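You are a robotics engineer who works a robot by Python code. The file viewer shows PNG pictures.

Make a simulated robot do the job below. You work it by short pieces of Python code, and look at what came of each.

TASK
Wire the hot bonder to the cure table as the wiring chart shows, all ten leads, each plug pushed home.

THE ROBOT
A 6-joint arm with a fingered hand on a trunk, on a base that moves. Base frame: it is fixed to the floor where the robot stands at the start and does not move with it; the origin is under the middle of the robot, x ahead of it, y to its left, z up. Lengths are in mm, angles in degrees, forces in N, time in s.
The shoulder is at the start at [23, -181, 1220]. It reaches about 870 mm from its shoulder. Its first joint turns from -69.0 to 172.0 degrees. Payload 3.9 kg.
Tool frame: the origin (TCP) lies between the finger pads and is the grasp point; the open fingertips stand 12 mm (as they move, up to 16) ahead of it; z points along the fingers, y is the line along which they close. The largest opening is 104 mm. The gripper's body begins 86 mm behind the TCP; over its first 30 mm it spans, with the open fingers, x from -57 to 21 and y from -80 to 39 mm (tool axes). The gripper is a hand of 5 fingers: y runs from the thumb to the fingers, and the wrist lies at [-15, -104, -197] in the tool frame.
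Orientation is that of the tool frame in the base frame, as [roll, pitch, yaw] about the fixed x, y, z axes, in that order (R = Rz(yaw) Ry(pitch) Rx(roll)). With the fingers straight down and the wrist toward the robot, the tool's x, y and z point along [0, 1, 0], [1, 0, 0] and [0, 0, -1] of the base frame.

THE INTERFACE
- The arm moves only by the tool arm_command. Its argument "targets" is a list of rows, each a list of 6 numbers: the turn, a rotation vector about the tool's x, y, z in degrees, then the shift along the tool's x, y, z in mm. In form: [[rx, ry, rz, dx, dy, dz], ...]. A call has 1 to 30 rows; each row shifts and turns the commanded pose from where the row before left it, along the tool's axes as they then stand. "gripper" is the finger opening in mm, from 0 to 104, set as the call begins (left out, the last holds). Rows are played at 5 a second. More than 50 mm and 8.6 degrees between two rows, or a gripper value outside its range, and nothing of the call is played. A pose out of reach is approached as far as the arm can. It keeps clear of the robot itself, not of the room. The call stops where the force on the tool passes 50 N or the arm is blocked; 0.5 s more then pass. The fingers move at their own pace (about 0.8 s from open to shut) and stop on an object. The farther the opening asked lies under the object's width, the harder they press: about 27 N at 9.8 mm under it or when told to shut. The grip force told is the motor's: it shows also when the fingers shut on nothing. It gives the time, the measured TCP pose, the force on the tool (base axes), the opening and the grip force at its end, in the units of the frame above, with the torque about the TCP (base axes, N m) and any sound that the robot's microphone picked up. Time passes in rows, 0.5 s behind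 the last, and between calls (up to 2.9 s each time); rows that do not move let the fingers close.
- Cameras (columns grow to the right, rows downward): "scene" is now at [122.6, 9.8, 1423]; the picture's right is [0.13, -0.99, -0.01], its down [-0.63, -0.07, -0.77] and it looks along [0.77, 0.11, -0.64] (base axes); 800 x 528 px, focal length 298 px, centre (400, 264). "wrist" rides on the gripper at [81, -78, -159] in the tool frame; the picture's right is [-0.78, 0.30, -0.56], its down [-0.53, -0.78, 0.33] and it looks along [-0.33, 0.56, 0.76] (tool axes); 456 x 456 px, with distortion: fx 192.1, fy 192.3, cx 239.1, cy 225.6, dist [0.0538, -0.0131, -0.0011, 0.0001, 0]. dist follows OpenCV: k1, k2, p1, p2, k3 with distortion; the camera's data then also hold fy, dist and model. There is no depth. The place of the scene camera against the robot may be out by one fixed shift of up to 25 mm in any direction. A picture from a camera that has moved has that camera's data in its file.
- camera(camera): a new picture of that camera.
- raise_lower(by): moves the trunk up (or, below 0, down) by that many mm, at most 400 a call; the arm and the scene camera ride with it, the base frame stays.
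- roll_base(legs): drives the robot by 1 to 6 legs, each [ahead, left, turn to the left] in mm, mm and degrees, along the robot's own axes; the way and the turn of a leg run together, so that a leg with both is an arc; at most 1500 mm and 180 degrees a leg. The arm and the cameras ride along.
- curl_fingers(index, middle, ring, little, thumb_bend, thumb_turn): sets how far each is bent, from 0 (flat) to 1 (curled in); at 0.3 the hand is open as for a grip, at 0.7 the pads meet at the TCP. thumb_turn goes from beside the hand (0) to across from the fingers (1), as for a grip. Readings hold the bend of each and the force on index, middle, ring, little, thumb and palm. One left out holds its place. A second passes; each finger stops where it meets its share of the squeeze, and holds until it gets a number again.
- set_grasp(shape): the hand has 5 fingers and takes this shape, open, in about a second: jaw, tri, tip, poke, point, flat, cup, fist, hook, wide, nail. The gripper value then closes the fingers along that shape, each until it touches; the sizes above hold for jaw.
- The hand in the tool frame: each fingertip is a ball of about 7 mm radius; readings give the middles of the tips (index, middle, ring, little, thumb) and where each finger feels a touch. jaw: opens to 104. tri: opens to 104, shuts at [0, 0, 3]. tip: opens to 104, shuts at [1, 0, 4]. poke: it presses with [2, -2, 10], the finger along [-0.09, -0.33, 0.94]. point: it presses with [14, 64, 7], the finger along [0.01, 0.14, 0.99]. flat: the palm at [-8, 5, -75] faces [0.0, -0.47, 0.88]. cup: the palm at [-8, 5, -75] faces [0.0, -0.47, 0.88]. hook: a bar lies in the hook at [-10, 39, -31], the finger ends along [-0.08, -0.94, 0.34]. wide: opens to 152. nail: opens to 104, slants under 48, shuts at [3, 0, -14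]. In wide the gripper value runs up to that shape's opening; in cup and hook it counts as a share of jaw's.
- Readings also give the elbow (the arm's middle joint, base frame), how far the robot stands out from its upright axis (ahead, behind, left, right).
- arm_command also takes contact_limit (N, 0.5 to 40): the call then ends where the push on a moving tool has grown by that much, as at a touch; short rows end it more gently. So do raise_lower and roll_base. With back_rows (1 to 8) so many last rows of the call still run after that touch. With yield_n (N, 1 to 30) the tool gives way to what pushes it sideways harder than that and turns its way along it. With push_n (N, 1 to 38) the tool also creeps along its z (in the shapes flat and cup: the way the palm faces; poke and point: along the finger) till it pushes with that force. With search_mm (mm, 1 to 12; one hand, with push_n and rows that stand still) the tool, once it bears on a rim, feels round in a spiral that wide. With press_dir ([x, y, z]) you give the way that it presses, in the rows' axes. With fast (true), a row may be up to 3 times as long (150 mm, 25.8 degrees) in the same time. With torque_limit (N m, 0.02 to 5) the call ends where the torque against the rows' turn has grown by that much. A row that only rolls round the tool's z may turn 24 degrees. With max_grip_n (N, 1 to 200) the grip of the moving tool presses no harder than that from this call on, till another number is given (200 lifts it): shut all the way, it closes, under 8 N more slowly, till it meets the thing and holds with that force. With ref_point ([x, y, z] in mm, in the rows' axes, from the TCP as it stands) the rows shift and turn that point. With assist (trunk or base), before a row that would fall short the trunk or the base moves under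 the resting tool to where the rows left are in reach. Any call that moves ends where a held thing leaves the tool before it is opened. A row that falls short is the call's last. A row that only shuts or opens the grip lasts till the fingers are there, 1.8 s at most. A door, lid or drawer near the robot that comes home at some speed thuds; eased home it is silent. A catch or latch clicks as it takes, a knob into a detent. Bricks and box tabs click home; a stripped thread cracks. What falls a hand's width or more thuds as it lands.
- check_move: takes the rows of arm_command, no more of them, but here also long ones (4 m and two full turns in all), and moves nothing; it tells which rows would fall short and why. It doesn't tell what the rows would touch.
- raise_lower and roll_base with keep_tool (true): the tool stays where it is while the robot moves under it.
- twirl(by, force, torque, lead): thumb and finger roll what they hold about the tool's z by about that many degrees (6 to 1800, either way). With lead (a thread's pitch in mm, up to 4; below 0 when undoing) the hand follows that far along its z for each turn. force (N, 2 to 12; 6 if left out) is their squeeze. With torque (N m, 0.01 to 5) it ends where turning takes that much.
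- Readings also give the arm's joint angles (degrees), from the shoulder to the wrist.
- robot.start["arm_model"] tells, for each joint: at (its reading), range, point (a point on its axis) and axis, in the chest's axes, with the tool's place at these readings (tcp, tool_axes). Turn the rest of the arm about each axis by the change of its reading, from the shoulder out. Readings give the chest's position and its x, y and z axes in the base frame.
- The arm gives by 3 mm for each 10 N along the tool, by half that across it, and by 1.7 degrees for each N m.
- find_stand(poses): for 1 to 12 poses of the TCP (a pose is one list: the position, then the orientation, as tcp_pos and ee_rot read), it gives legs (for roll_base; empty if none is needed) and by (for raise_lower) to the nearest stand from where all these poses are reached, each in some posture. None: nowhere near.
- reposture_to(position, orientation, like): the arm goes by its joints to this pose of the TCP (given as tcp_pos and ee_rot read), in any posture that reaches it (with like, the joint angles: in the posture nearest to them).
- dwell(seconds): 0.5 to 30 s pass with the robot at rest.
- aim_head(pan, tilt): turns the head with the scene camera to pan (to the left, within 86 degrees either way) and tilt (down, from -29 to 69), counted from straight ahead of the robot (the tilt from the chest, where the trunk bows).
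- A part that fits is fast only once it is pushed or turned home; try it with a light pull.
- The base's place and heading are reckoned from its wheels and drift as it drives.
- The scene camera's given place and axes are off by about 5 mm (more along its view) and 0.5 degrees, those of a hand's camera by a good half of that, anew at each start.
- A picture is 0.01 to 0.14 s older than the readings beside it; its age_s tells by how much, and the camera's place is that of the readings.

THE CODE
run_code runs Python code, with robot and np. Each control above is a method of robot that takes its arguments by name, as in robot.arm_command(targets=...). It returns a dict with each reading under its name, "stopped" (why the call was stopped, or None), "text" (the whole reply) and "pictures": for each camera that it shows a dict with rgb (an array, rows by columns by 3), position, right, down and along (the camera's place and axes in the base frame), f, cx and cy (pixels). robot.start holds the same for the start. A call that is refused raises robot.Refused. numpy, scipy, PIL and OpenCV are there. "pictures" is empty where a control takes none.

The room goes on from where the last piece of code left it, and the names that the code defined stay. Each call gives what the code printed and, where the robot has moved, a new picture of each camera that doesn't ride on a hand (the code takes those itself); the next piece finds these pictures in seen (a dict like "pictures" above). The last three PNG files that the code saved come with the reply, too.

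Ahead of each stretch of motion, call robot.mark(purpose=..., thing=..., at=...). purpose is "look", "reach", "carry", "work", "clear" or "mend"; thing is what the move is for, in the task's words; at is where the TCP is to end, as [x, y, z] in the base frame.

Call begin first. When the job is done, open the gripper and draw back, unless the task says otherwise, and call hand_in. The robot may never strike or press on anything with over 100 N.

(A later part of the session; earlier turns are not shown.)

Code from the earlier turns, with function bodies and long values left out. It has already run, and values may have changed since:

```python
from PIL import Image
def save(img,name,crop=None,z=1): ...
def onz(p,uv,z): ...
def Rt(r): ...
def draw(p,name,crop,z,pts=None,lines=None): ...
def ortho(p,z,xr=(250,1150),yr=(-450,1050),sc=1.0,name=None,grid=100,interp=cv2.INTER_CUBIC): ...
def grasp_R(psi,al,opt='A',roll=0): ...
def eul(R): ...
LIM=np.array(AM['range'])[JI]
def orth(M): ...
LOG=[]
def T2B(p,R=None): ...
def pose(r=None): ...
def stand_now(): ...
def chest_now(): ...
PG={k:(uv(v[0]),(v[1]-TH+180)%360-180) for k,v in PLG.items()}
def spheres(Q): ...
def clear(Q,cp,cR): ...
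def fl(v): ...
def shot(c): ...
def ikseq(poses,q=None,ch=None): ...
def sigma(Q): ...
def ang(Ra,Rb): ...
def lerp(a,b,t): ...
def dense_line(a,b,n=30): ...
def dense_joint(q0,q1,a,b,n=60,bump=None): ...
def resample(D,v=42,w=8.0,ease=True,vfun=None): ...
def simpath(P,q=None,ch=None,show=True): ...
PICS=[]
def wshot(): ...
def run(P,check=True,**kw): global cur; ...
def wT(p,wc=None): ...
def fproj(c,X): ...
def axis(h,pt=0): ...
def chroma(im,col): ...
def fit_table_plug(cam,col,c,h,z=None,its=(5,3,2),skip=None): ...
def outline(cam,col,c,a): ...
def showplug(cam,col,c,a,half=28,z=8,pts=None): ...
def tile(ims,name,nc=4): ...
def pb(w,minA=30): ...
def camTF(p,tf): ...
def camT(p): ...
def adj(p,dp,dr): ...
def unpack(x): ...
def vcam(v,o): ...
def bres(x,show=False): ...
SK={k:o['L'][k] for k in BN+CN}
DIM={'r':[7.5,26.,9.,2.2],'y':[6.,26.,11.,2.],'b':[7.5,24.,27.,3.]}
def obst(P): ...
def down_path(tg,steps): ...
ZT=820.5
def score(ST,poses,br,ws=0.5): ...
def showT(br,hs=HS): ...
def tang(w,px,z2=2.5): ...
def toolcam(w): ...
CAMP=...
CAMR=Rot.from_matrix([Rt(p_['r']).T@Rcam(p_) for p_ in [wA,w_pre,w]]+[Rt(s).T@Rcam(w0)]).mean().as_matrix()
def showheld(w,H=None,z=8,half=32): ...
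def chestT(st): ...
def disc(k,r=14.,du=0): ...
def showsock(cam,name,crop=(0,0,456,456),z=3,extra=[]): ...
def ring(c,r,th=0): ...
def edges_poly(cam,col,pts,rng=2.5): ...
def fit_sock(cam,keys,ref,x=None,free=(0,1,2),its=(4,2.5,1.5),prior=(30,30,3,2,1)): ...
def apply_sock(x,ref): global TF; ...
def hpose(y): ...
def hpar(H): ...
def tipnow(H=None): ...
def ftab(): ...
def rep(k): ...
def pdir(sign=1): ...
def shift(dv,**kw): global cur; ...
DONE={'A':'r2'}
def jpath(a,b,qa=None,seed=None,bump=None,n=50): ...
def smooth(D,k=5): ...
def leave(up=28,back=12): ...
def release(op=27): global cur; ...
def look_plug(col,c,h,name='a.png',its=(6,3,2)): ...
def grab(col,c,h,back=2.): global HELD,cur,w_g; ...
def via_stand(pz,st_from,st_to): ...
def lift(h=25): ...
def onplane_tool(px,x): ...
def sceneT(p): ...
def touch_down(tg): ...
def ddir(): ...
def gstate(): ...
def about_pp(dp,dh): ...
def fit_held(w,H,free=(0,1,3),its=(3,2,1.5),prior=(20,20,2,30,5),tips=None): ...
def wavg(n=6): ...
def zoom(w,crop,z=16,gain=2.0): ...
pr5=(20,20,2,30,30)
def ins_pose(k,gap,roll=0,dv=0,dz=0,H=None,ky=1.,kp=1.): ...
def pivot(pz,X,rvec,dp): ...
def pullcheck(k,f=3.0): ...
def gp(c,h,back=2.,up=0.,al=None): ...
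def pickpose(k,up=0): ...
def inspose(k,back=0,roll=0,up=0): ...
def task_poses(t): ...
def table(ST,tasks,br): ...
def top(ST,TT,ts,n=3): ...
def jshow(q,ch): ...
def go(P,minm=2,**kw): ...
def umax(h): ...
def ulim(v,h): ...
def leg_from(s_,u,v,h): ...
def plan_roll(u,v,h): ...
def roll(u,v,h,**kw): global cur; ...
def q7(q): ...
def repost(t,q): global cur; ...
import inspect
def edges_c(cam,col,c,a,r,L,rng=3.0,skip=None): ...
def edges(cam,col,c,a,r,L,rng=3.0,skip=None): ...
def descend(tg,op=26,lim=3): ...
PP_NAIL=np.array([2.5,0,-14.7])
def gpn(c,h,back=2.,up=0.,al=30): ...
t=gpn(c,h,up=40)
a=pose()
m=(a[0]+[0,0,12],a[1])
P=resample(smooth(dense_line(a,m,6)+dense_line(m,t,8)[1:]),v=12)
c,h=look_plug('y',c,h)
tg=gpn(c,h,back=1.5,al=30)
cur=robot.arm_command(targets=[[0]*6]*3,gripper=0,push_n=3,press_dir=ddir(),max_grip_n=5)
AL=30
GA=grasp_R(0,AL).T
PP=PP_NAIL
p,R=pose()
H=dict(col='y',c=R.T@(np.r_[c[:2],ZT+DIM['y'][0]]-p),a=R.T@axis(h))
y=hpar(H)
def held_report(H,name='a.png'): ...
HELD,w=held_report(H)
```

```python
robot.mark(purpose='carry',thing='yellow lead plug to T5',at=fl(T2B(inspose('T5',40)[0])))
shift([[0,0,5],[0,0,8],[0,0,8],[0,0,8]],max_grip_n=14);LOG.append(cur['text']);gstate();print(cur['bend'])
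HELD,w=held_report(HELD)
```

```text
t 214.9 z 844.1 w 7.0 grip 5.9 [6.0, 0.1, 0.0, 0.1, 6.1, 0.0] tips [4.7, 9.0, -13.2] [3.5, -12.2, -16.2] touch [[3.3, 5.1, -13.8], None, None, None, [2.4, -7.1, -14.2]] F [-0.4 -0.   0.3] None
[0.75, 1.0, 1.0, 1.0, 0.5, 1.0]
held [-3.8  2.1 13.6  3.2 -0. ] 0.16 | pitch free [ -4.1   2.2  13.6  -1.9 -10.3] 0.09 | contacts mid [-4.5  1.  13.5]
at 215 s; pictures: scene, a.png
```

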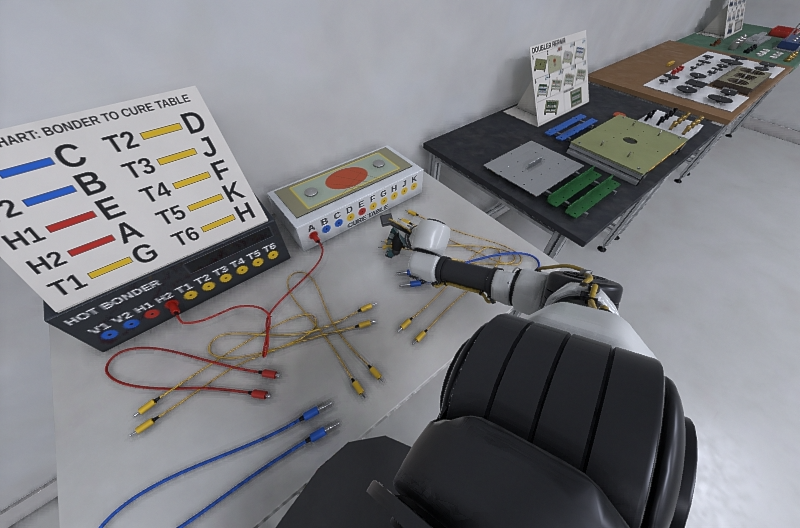

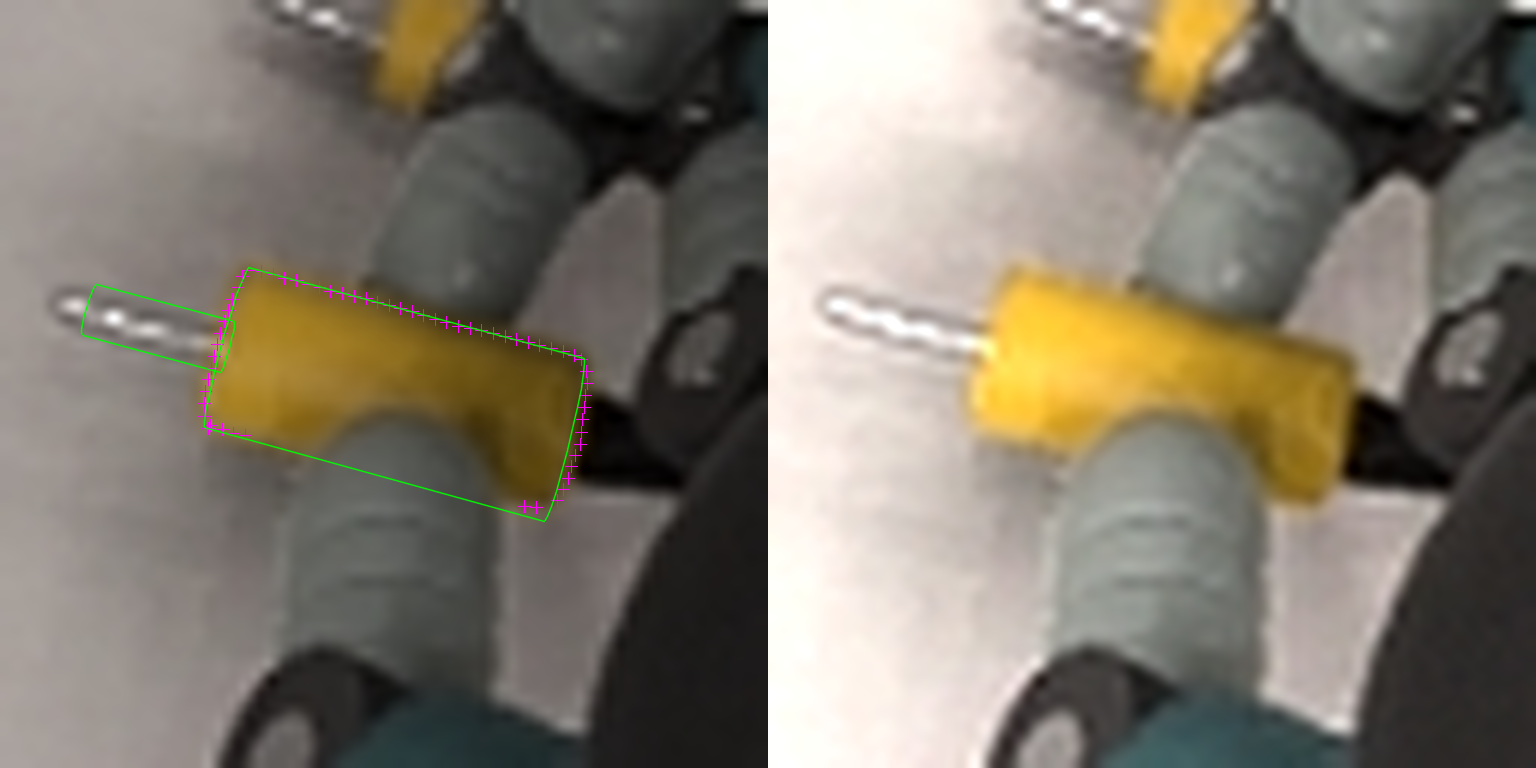

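```python
DIM['y']=[6.3,27,13,1.7]
def carry_to(k,gap=38,bump=(0,0,12),seed=None,run_=True,**kw):
    t=ins_pose(k,gap,ky=1,kp=1);a=pose();D,q=jpath(a,t,seed=seed,bump=None if bump is None else np.array(bump,float));P=resample(smooth(D),v=42)
    print([fl(np.round(p)) for p,R in P])
    return go(P,**kw) if run_ else simpath(P)
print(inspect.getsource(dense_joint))
t=ins_pose('T5',38);Q,E=ikseq([t,ins_pose('T5',-13-7)]);print(Q.round(),E,clear(Q,*chest_now()),sigma(Q))
carry_to('T5',run_=False);
```

```text
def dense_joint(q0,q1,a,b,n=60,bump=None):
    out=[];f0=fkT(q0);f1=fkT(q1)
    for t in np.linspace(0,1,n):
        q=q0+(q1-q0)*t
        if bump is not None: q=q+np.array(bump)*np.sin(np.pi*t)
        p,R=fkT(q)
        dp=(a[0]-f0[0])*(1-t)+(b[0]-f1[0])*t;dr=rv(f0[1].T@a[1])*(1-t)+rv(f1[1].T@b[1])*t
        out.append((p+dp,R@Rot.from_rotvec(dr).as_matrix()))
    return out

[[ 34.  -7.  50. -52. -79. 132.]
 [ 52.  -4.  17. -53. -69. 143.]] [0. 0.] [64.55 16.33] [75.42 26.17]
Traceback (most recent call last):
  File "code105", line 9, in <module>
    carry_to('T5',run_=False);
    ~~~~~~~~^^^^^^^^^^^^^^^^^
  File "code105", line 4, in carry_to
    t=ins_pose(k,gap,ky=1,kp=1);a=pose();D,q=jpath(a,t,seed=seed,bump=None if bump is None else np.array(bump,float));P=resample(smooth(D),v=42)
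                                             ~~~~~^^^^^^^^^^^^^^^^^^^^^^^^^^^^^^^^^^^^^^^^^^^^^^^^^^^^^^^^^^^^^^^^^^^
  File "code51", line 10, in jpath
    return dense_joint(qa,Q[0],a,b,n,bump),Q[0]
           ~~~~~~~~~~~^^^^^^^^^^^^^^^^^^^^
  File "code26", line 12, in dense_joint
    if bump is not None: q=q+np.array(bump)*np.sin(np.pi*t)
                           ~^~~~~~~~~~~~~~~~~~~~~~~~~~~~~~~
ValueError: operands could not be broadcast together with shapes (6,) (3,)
at 215 s; pictures: none, as the robot has not moved
```

```python
print(LIM,stand_now())
for ro in (-15,-8,0,8,15,22):
    Q,E=ikseq([ins_pose('T5',38,ro),ins_pose('T5',-13,ro),ins_pose('T5',-20,ro)]);print(ro,Q[1:].round().tolist(),E.round(1),clear(Q,*chest_now()).round(),sigma(Q).round())
S,rad=spheres(Q[1:2]);cp,cR=chest_now();S=S@cR.T+cp;print((obst(S)-rad).round())
```

```text
[[ -66.  170.]
 [ -23.  147.]
 [   2.  144.]
 [-164.  164.]
 [-115.  115.]
 [-172.  172.]] (np.float64(142.54850096272568), np.float64(362.21392551069965), np.float64(16.682949813277364), 69.89999999999986)
-15 [[64.0, -6.0, -16.0, -70.0, -69.0, 162.0], [65.0, -5.0, -16.0, -69.0, -69.0, 161.0]] [ 0.  16.2 22.1] [47. 25. 24.] [53. 23. 23.]
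-8 [[58.0, -5.0, 0.0, -63.0, -68.0, 153.0], [68.0, -5.0, -21.0, -65.0, -62.0, 163.0]] [0.  1.5 7. ] [55. 17. 25.] [65.  0. 31.]
0 [[49.0, -5.0, 24.0, -52.0, -71.0, 141.0], [52.0, -4.0, 17.0, -53.0, -69.0, 143.0]] [0. 0. 0.] [65. 22. 16.] [75. 37. 26.]
8 [[45.0, -3.0, 34.0, -43.0, -72.0, 135.0], [48.0, -3.0, 30.0, -43.0, -70.0, 136.0]] [0. 0. 0.] [71. 27. 21.] [85. 53. 46.]
15 [[43.0, -2.0, 41.0, -34.0, -72.0, 132.0], [45.0, -2.0, 37.0, -34.0, -71.0, 132.0]] [0. 0. 0.] [74. 30. 24.] [92. 64. 57.]
22 [[42.0, -0.0, 47.0, -26.0, -73.0, 129.0], [43.0, -0.0, 43.0, -26.0, -71.0, 130.0]] [0. 0. 0.] [76. 31. 24.] [99. 72. 67.]
[[429. 335. 252. 175. 180. 146. 151. 148. 145.  86.  90.  86.  86.  90.  54.  31.  32.]]
at 215 s; pictures: none, as the robot has not moved
```

```python
def plan_to(t,seed=None,bump=None,zmin=None,v=42):
    a=pose();D,q=jpath(a,t,seed=seed,bump=bump);return resample(smooth(D),v=v)
def pshow(P): print([[int(round(x)) for x in p+R@PP] for p,R in P])
ROLL=10;t=ins_pose('T5',38,ROLL);P=plan_to(t);pshow(P);simpath(P)
P=resample(dense_line(pose(),t,30));pshow(P);simpath(P);
```

```text
[[700, -62, 850], [709, -59, 835], [718, -46, 819], [730, -19, 804], [742, 19, 796], [754, 58, 796], [764, 97, 801], [773, 136, 812], [781, 174, 826], [787, 211, 844], [790, 236, 858], [791, 246, 865]]
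{'n': 12, 'err': np.float64(0.0), 'margin': [51.0, 18.0, 56.0, 123.0, 36.0, 44.0], 'clear': 12, 'sigma': 58, 'step': 7, 'zmin': 782, 'qend': [32.0, -5.0, 58.0, -41.0, -79.0, 128.0]}
[[702, -40, 859], [713, -4, 859], [724, 32, 860], [735, 67, 861], [746, 103, 862], [758, 139, 862], [769, 174, 863], [780, 210, 864], [788, 235, 865], [791, 246, 865]]
{'n': 10, 'err': np.float64(0.0), 'margin': [51.0, 18.0, 51.0, 123.0, 36.0, 44.0], 'clear': 70, 'sigma': 64, 'step': 10, 'zmin': 845, 'qend': [32.0, -5.0, 58.0, -41.0, -79.0, 128.0]}
at 215 s; pictures: none, as the robot has not moved
```

```python
def arc(a,b,up=15,side=(0,0,0),n=40):
    return [(p+(np.array(side,float)+[0,0,up])*np.sin(np.pi*i/(n-1)),R) for i,(p,R) in enumerate(dense_line(a,b,n))]
def go(P,minm=2,zmin=838,**kw):
    Q,inf=simpath(P);zz=min((p+R@PP)[2] for p,R in P)
    if min(inf['margin'])<minm or inf['err']>0.6 or inf['clear']<3 or zz<zmin: print('NOT RUN',zz);return False
    return run(P,**kw)
P=resample(arc(pose(),t,18,(-12,0,0)));pshow(P)
go(P,gripper=0,max_grip_n=20);gstate()
HELD2,w=held_report(HELD)
cam=wT(w);x,n,e=fit_sock(cam,['T3','T4','T5','T6'],'T5',free=(0,1,2),its=(8,4,2.5,1.5));print(x.round(2),n,e)
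showsock(cam,'b.png',z=2);
```

```text
[[700, -39, 862], [707, -3, 869], [715, 34, 875], [724, 70, 878], [735, 106, 880], [748, 142, 878], [762, 177, 875], [776, 212, 870], [787, 236, 866], [791, 246, 865]]
{'n': 10, 'err': np.float64(0.0), 'margin': [50.0, 18.0, 47.0, 123.0, 36.0, 44.0], 'clear': 72, 'sigma': 63, 'step': 12, 'zmin': 848, 'qend': [32.0, -5.0, 58.0, -41.0, -79.0, 128.0]}
t 218.2 z 849.4 w 6.2 grip 8.7 [7.8, 0.0, 0.0, 0.0, 7.4, 0.1] tips [4.7, 9.0, -13.2] [2.1, -13.0, -16.0] touch [[2.9, 4.2, -12.9], None, None, None, [3.7, -6.7, -13.7]] F [ 0.2 -0.7  0.4] None
held [-4.2  2.5 13.6  4.2 -0. ] 0.1 | pitch free [-4.1  2.5 13.6  7.5  6.5] 0.13 | contacts mid [-3.8  1.2 13.2]
[1.66 0.54 0.05 0.   0.  ] {'T3': 113, 'T4': 85, 'T5': 70, 'T6': 62} 0.15092971526101984
at 218 s; pictures: scene, a.png, b.png
```

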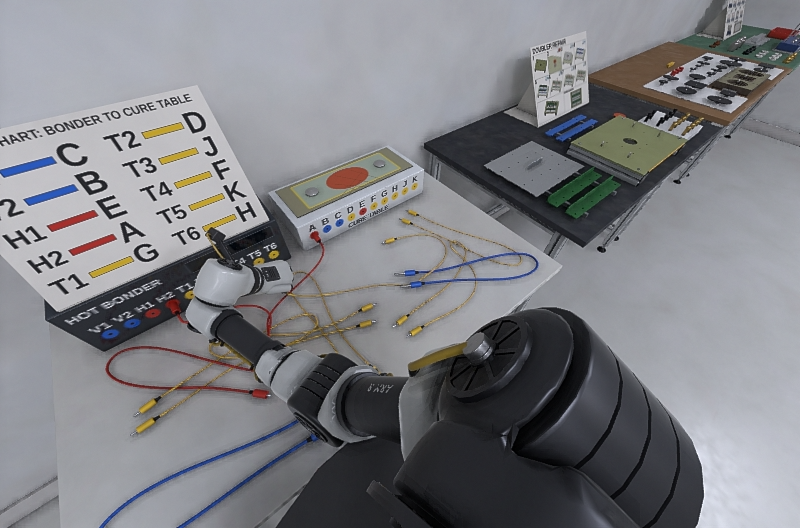

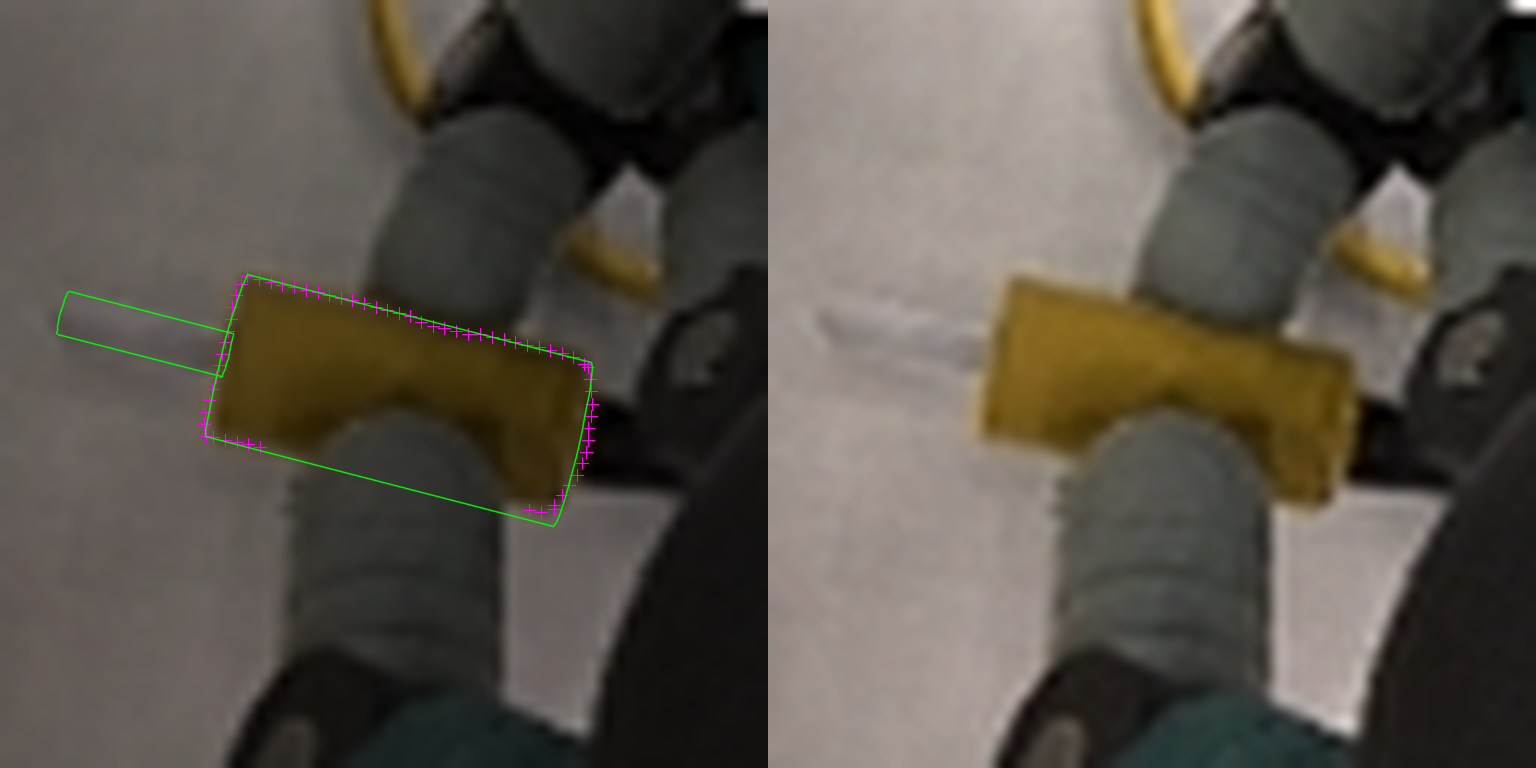

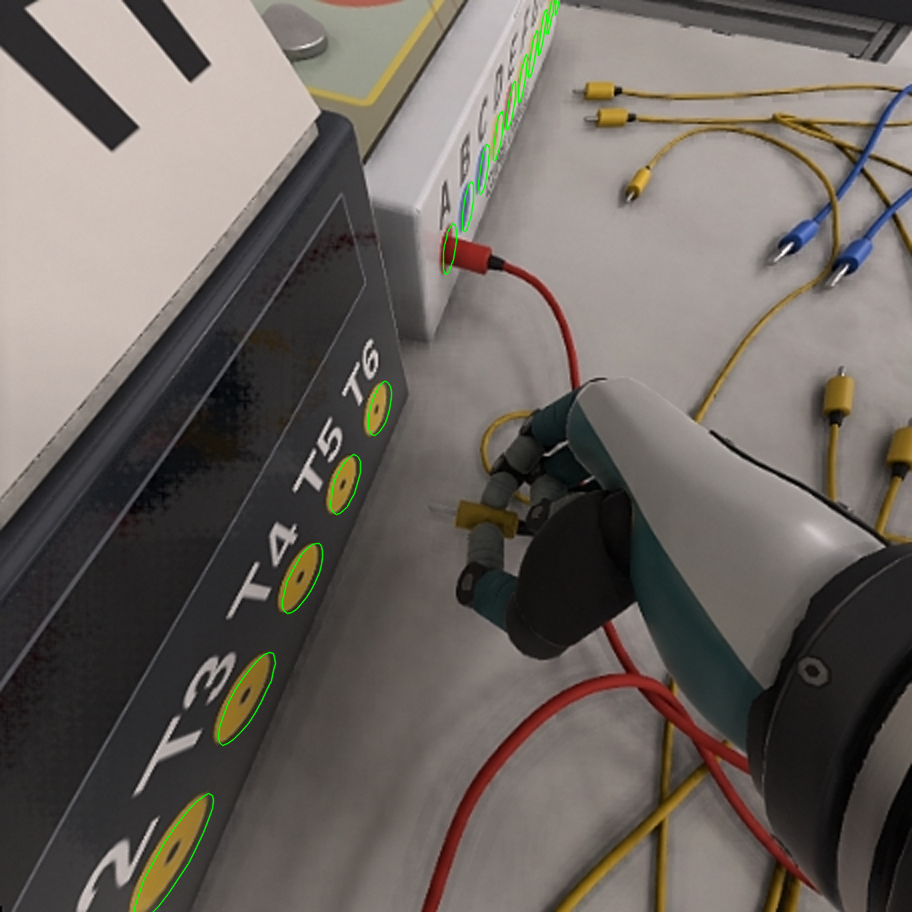

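```python
apply_sock(x,'T5')
def set_h(H,w,z):
    y=hpar(H);y[2]=z;H=dict(H);H['c'],H['a']=hpose(y);H,y,e,_=fit_held(w,H,its=(2.5,1.5));print('held',y.round(1));return H
HELD=set_h(HELD2,w,11.7)
def approach(k,ro,dv=0,dz=0,lim=3,deep=7,**kw):
    a=pose();g=SK[k][0]-tipnow()[0];gs=[x for x in (g-8,g-16,g-24,g-32) if x>9]+[6,3.5]+list(np.arange(2,-deep-0.1,-1.5))
    P=[]
    for i,gg in enumerate(gs):
        t=ins_pose(k,gg,ro,dv,dz,**kw);f=min(1,(i+1)/max(1,len([x for x in gs if x>5])));t0=(a[0]+[g-gg,0,0],a[1]);P.append(lerp(t0,t,f))
    Q,inf=simpath(P,show=False);assert min(inf['margin'])>1 and inf['err']<0.6 and inf['clear']>3,inf
    robot.mark(purpose='work',thing='plug into socket '+k,at=fl(T2B(ins_pose(k,-DIM[HELD['col']][2],ro,dv,dz,**kw)[0])))
    run(P,contact_limit=lim);rep(k)
approach('T5',ROLL);gstate()
def sockview(k,name='a.png',half=40,z=10,gain=1.8):
    w=wshot();m=fproj(toolcam(w),(HELD['c']+HELD['a']*12)[None])[0].astype(int);crop=(m[0]-half,m[1]-half,m[0]+half,m[1]+half);cam=wT(w);V=fproj(cam,disc(k))
    w2=dict(w);w2['rgb']=np.clip(w['rgb']*gain,0,255).astype(np.uint8)
    A=draw(w2,None,crop,z,fproj(cam,SK[k][None]),outline(toolcam(w),HELD['col'],HELD['c'],HELD['a'])+[np.r_[V,V[:1]]])
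    Image.fromarray(np.hstack([A,zoom(w,crop,z,gain)])).save(name);return w
w=sockview('T5')
```

```text
held [-4.1  1.6 11.7  4.6 -0. ]
STOP stopped in row 13: the force on the tool changed by as much as was asked; the commanded pose now lies on the row's line, as far along as the tool got
tip-socket [ 5.2  1.5 -1.1] F [-1.3  0.6 -0.5] w 5.5 touch [[4.1, 5.3, -11.9], [3.9, -7.0, -12.2]] ["stopped in row 13: the force on the tool changed by as much as was asked; the commanded pose now lies on the row's line, as far along as the tool got"]
t 221.8 z 851.9 w 5.5 grip 14.7 [13.0, 0.1, 0.0, 0.1, 13.1, 0.1] tips [4.0, 9.1, -13.3] [1.9, -12.4, -15.5] touch [[4.1, 5.3, -11.9], None, None, None, [3.9, -7.0, -12.2]] F [-1.3  0.6 -0.5] stopped in row 13: the force on the tool changed by as much as was asked; the commanded pose now lies on the row's line, as far along as the tool got
at 222 s; pictures: scene, a.png
```

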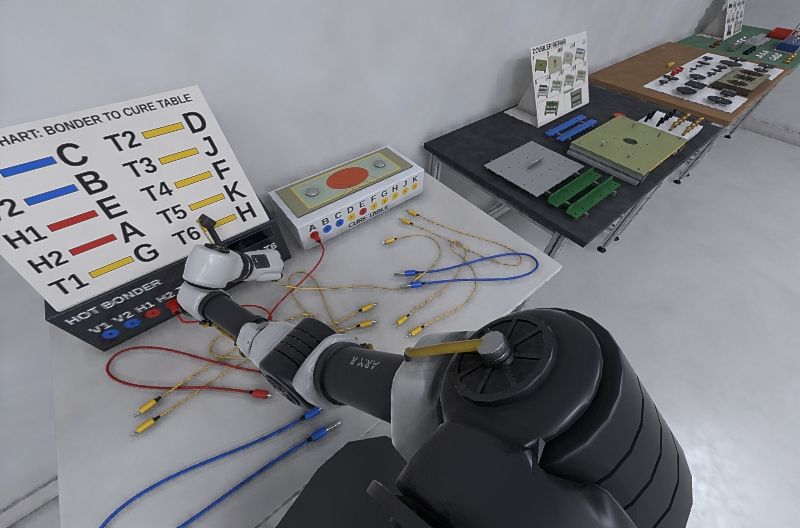

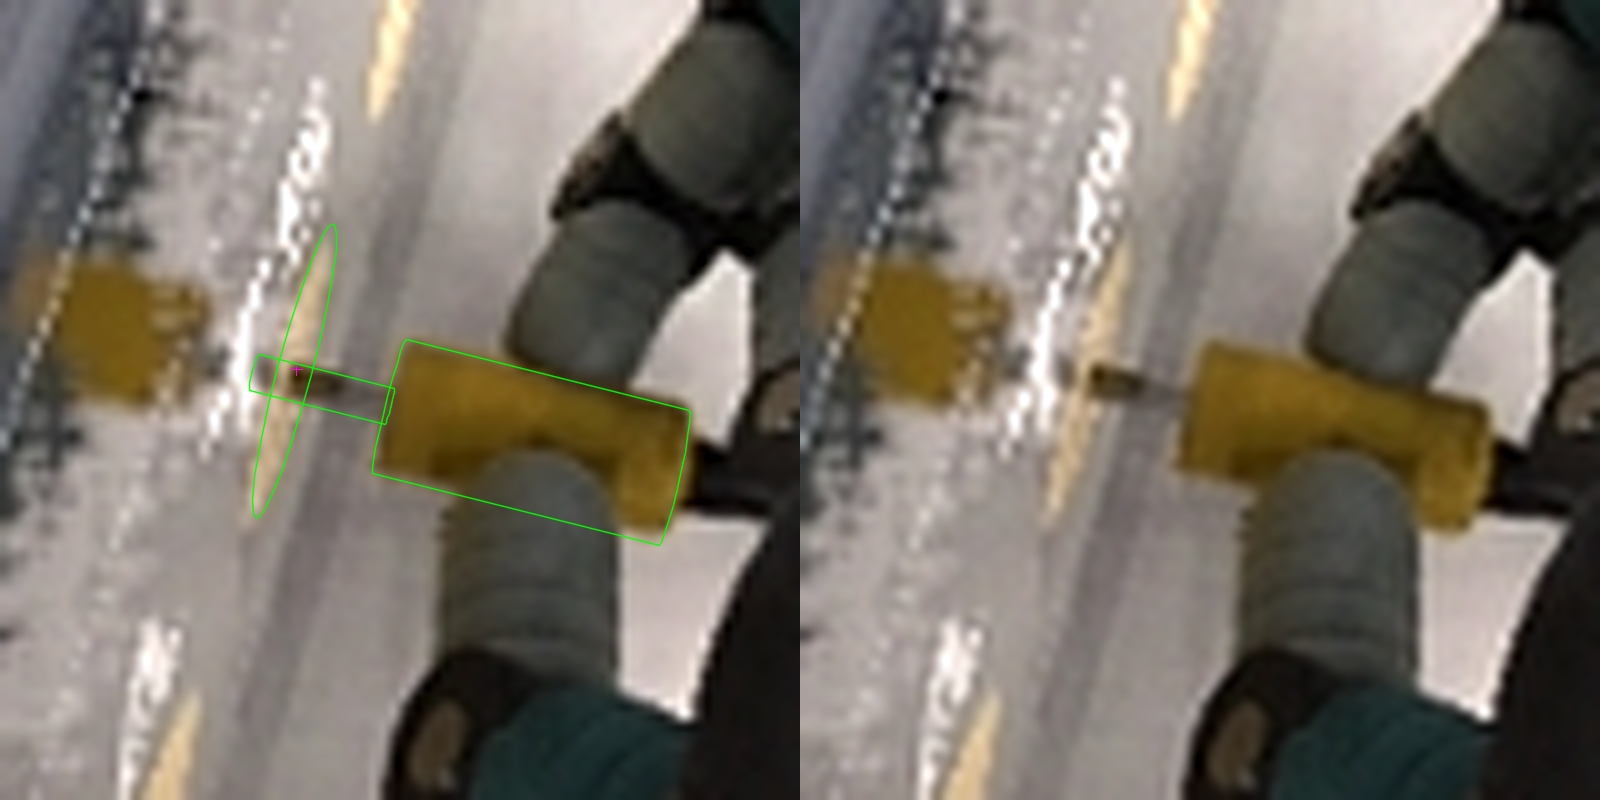

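```python
def push(k,lim=14,extra=8,side=(0,0),step=1.2,**kw):
    rem=DIM[HELD['col']][2]-(tipnow()-SK[k])[0]+extra;n=int(np.ceil(rem/step))
    shift([[step,side[0]/3*(i<3),side[1]/3*(i<3)] for i in range(n)],contact_limit=lim,**kw);rep(k)
push('T5',side=(-0.8,0));gstate();w=sockview('T5')
```

```text
tip-socket [ 9.2  2.2 -0.7] F [-6.1  2.   1.3] w 5.7 touch [[4.5, 3.8, -11.0], [3.5, -7.3, -11.9]] ["stopped in row 12: the force on the tool changed by as much as was asked; the commanded pose now lies on the row's line, as far along as the tool got"]
t 224.7 z 852.3 w 5.7 grip 20.1 [19.6, 0.0, 0.0, 0.0, 20.4, 0.1] tips [3.6, 8.4, -13.7] [1.1, -11.3, -15.4] touch [[4.5, 3.8, -11.0], None, None, None, [3.5, -7.3, -11.9]] F [-6.1  2.   1.3] stopped in row 12: the force on the tool changed by as much as was asked; the commanded pose now lies on the row's line, as far along as the tool got
at 225 s; pictures: scene, a.png
```

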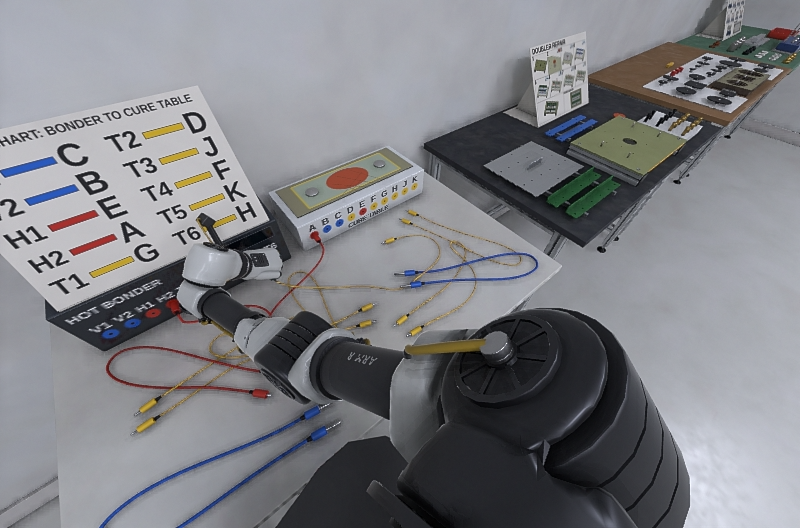

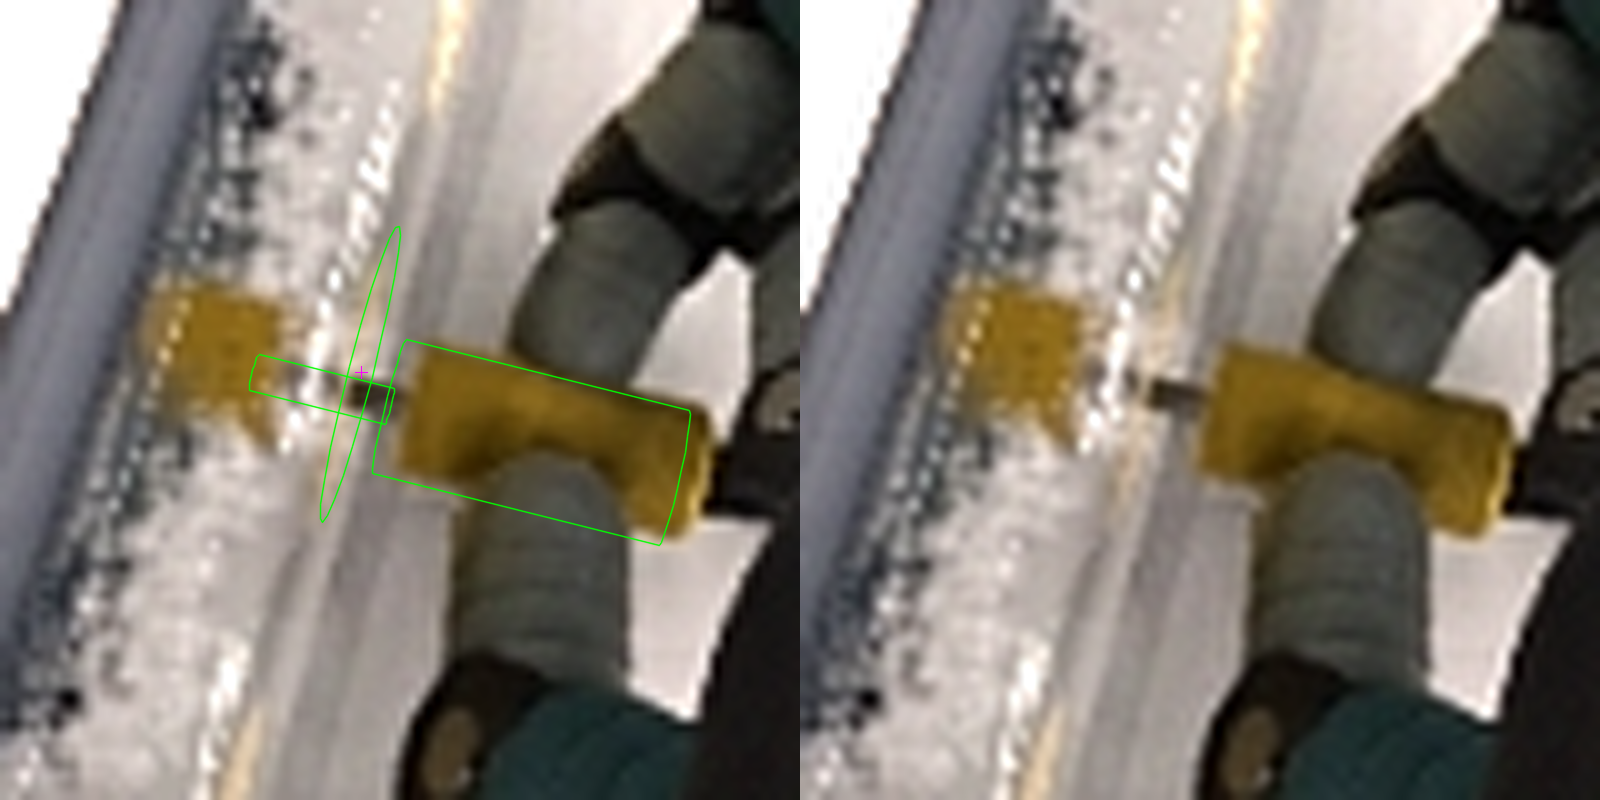

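```python
shift([[-1.2,0,0.8],[-1.0,0,0.9],[0,0,0.8],[0,0,0],[0,0,0],[0,0,0]]);rep('T5');gstate();print(cur['moment']);w=sockview('T5')
```

```text
tip-socket [8.7 0.6 0.3] F [-1.4  1.9 -1.8] w 4.9 touch [[4.9, 4.2, -10.8], [3.4, -8.3, -12.1]] []
t 226.0 z 853.3 w 4.9 grip 20.1 [18.8, 0.0, 0.1, 0.0, 19.2, 0.0] tips [4.5, 9.1, -13.8] [1.7, -11.9, -15.0] touch [[4.9, 4.2, -10.8], None, None, None, [3.4, -8.3, -12.1]] F [-1.4  1.9 -1.8] None
[-0.02, 0.02, 0.04]
at 226 s; pictures: scene, a.png
```

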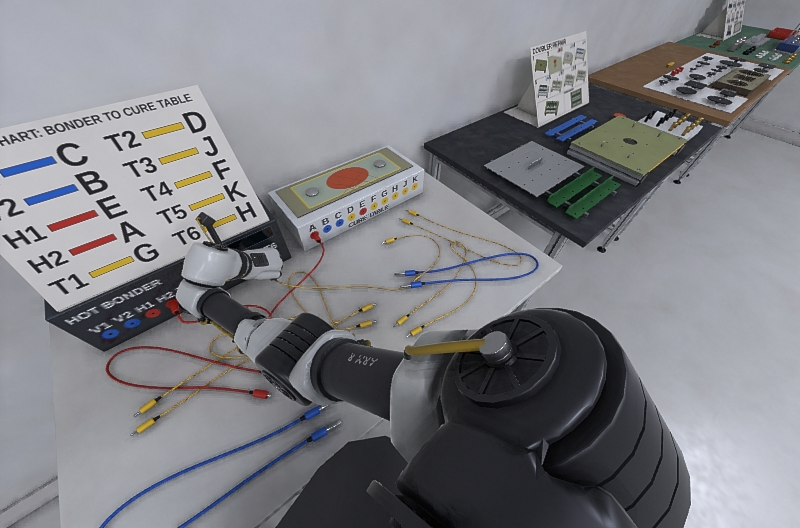

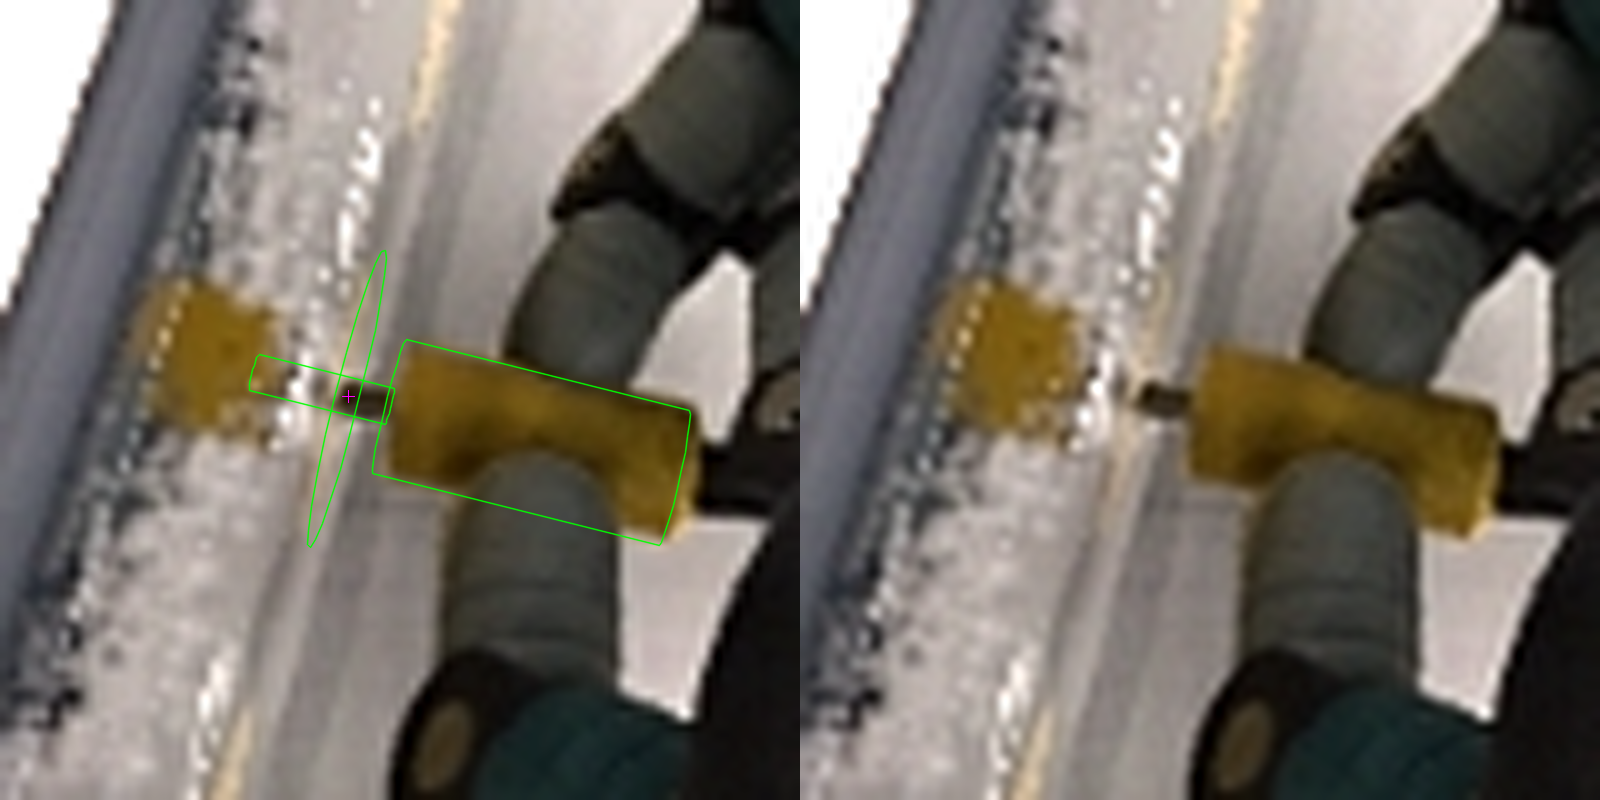

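```python
shift([[0,0.8,-0.7],[0,0.7,-0.6]]+[[1.2,0,0]]*12,contact_limit=15);rep('T5');gstate();print(cur['moment']);w=sockview('T5')
```

```text
tip-socket [14.6  2.6  1. ] F [-7.6  0.7  1.5] w 5.5 touch [[5.1, 4.6, -11.2], [3.6, -7.9, -11.9]] ['heard: snap', "stopped in row 14: the force on the tool changed by as much as was asked; the commanded pose now lies on the row's line, as far along as the tool got"]
t 229.3 z 854.0 w 5.5 grip 19.6 [20.2, 0.1, 0.0, 0.1, 19.9, 0.0] tips [4.5, 9.1, -13.8] [1.7, -11.9, -15.0] touch [[5.1, 4.6, -11.2], None, None, None, [3.6, -7.9, -11.9]] F [-7.6  0.7  1.5] stopped in row 14: the force on the tool changed by as much as was asked; the commanded pose now lies on the row's line, as far along as the tool got
[-0.02, -0.04, 0.02]
at 229 s; pictures: scene, a.png
```

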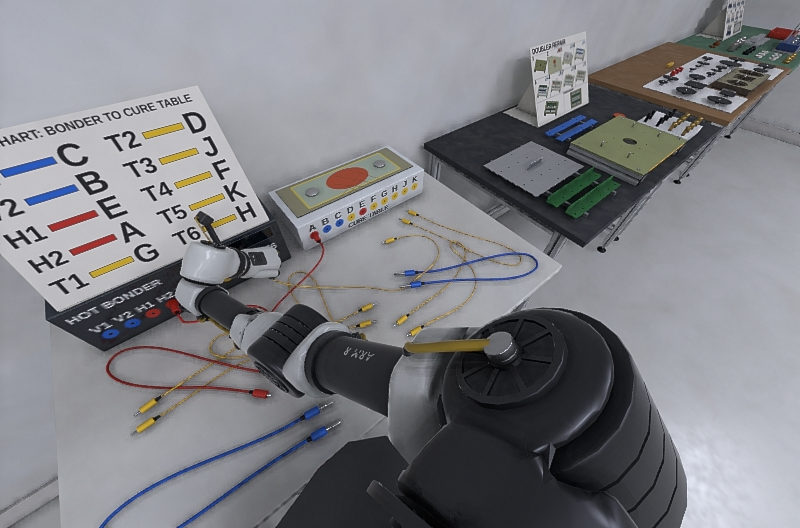

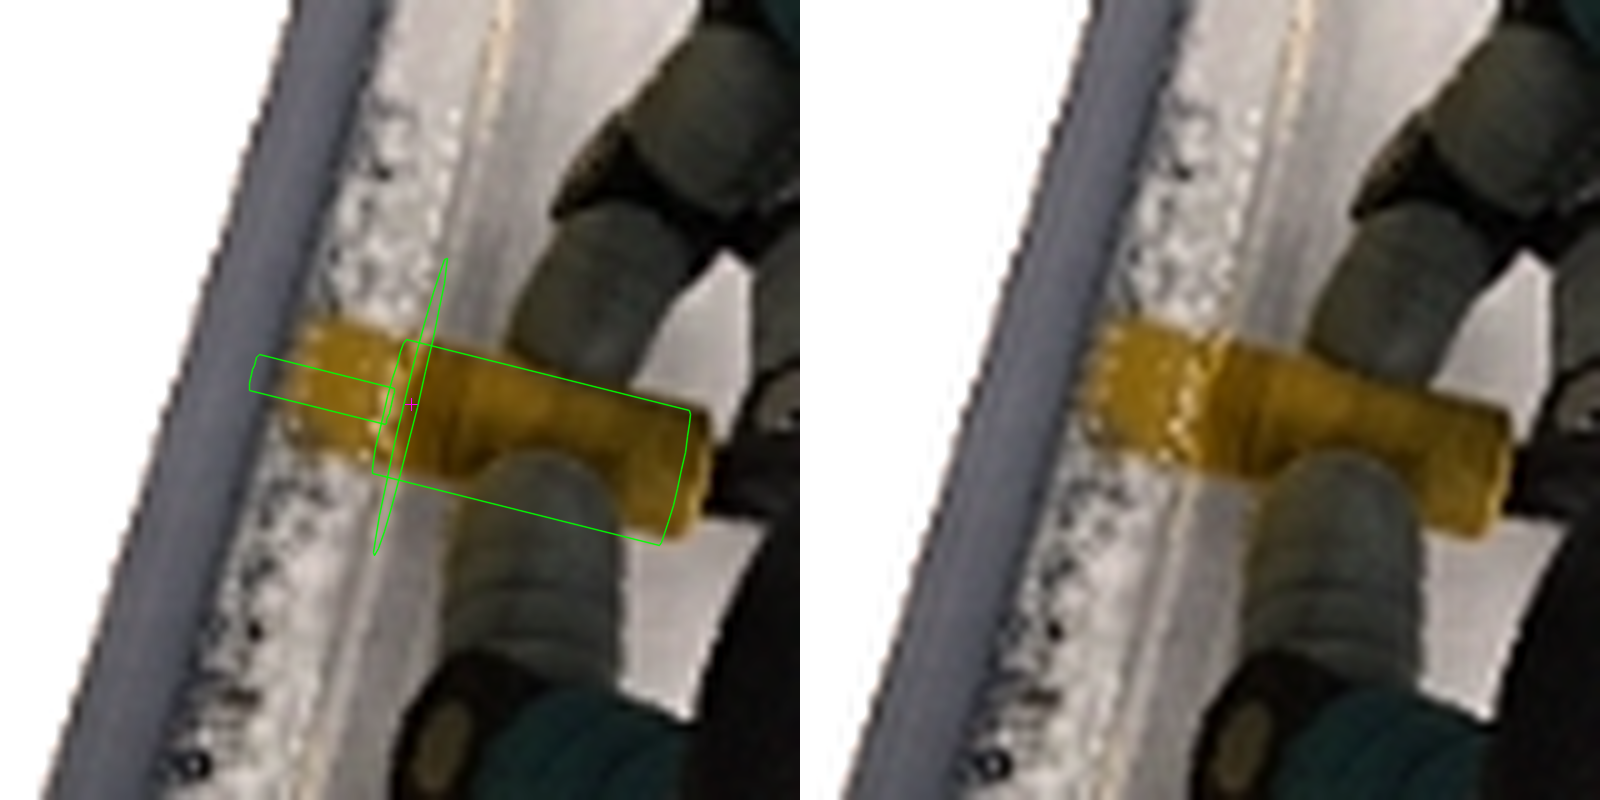

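```python
def wpose(w):
    Rc=np.array([w['right'],w['down'],w['along']]).T;R=orth(Rc@CAMR.T);return np.array(w['position'])-R@CAMP,R
pw,Rw=wpose(w);print('pic-cur',(pw-cur['tcp_pos']).round(2),ang(Rw,Rt(cur)))
for p_ in PICS[-12:]:
    pw,Rw=wpose(p_);print((pw-p_['r']['tcp_pos']).round(1),round(ang(Rw,Rt(p_['r'])),2),end=' | ')
ok=pullcheck('T5');print(ok)
s=shot('scene');sc=sceneT(s);save(s['rgb'],'a.png',(330,180,570,360),5)
```

```text
pic-cur [ 0.77 -1.93 -0.9 ] 0.15578792117195733
[ 0.1  0.1 -0.1] 0.17 | [ 0.2  0.1 -0. ] 0.12 | [-0.1  0.3 -0.2] 0.15 | [-0.8  0.5  1.9] 0.09 | [-0.4  1.   0.2] 0.21 | [0.7 0.3 0.8] 0.14 | [ 0.7 -0.2  0.8] 0.16 | [-0.1  0.4 -0.5] 0.09 | [-1.6 -0.4  1.8] 0.08 | [ 0.5  0.1 -0.2] 0.11 | [ 0.4 -0.5  0.2] 0.15 | [ 0.8 -1.9 -0.9] 0.16 | pull: from 7.6 moved -4.2 of 10.4
tip-socket [10.4  2.2  1.3] F [ 4.1  1.1 -0.6] w 4.2 touch [[4.8, 3.9, -11.1], [6.4, -8.3, -11.1]] ["stopped in row 13: the force on the tool changed by as much as was asked; the commanded pose now lies on the row's line, as far along as the tool got"]
True
at 233 s; pictures: scene, a.png
```

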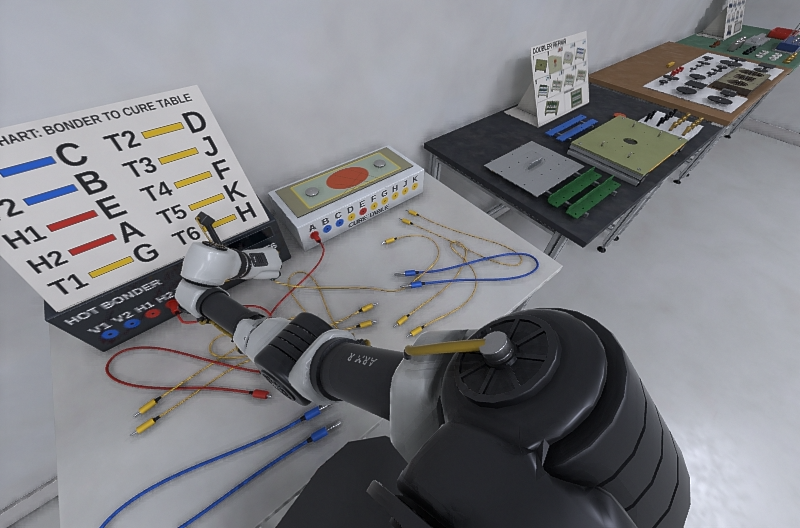

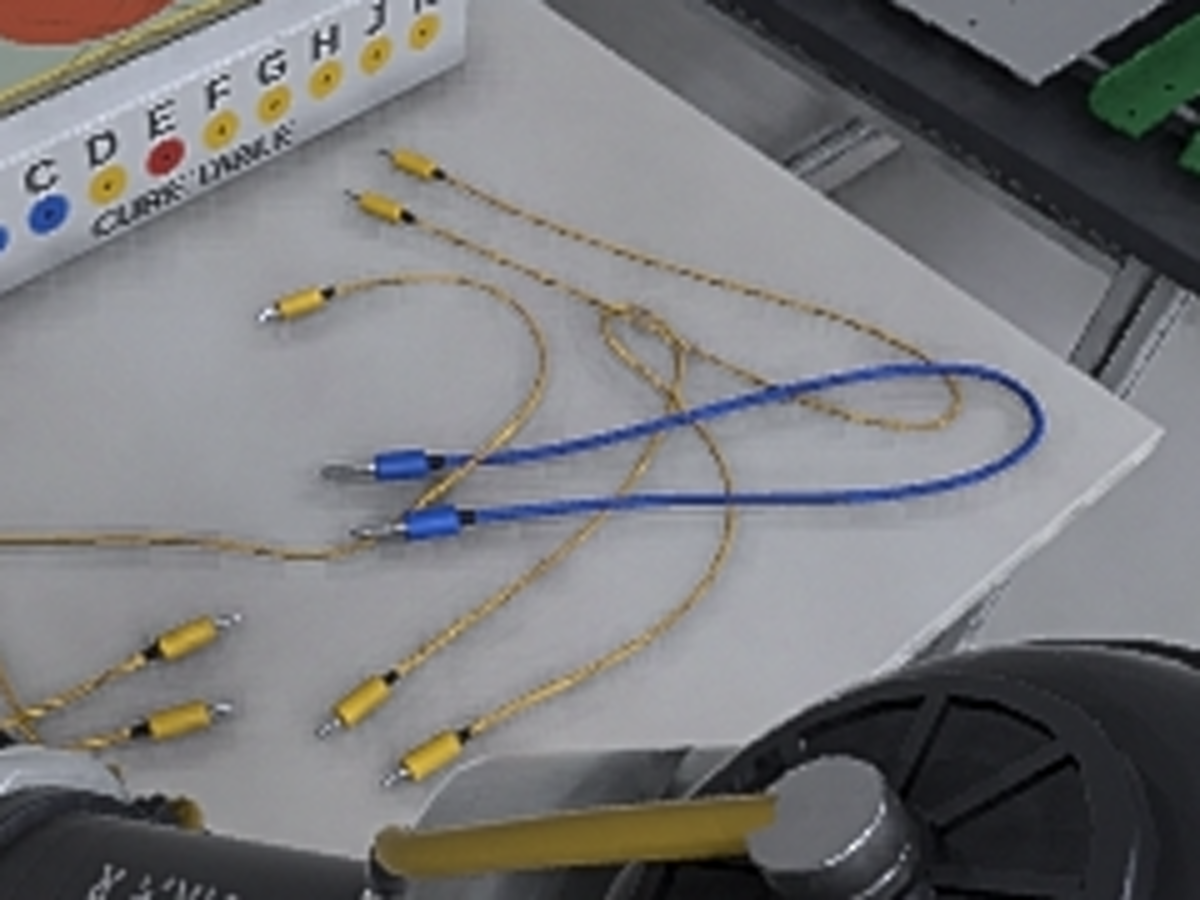

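```python
DONE['T5']='ye'
_wshot=wshot
def wshot(sync=True):
    global cur
    p=_wshot()
    if sync:
        pw,Rw=wpose(p);cur=dict(cur);cur['tcp_pos']=pw.tolist();cur['ee_rot']=eul(Rw)
    return p
print(eul(Rt(cur)),cur['ee_rot'])
ortho(sc,ZT+5,(350,900),(-450,350),1.8,'a.png');
def scene_plug(k,col,c,h,sc,its=(4,2.5,1.5)):
    c,h,e,fr=fit_table_plug(sc,col,np.r_[c[:2],0],h,its=its);print(k,c.round(1),round(h,1),round(e,2),round(fr,2));return c,h
p0=onz(sc,(330+300/5-.5,180+303/5-.5),ZT+6);p1=onz(sc,(330+265/5-.5,180+317/5-.5),ZT+6);print(p0,p1,np.degrees(np.arctan2(*(p1-p0)[[1,0]])))
print(PG)
```

```text
[-168.29999999999998, -28.6, 2.4999999999999973] [-168.3, -28.6, 2.5]
[725.37 -95.36 826.5 ] [729.19 -71.99 826.5 ] 80.71544435681798
{'bL1': (array([451.24, 315.84, 829.86]), np.float64(-98.08808853073552)), 'bL2': (array([410.31, 322.87, 829.86]), np.float64(-99.3330783677965)), 'r1a': (array([577.12, 348.57, 829.86]), np.float64(-134.9244727236142)), 'r1b': (array([550.12, 381.49, 829.86]), np.float64(-136.72297419821547)), 'r2a': (array([840.47, 256.94, 828.  ]), np.float64(55.44791247160339)), 'r2b': (array([660.83,  71.61, 829.86]), np.float64(-96.12079017057843)), 'ya1': (array([667.75, 565.19, 828.36]), np.float64(96.57156420314129)), 'ya2': (array([632.24, 577.57, 828.36]), np.float64(91.40606539175786)), 'yb1': (array([588.53,  94.78, 828.36]), np.float64(-117.31969778853978)), 'yb2': (array([550.34, 121.77, 828.36]), np.float64(-110.12044902956288)), 'yc1': (array([435.65, 215.13, 828.36]), np.float64(179.3782765818679)), 'yc2': (array([437.54, 168.1 , 828.36]), np.float64(-174.19242299561185)), 'yd1': (array([489.22,  43.83, 828.36]), np.float64(98.38123993441309)), 'yd2': (array([442.29,  36.41, 828.36]), np.float64(100.61434368284722)), 'bR1': (array([599.75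, -71.79, 829.86]), np.float64(57.78673052977072)), 'bR2': (array([564.49, -52.88, 829.86]), np.float64(59.11222984423114)), 'ye1': (array([726.42, -88.45, 826.8 ]), np.float64(47.448724624084946)), 'ye2': (array([696.65, -57.93, 826.8 ]), np.float64(43.3095233603596)), 'yf1': (array([ 791.41, -229.26,  828.36]), np.float64(20.02283939823249)), 'yf2': (array([ 771.2 , -186.36,  828.36]), np.float64(21.291470908680026))}
at 233 s; pictures: a.png
```

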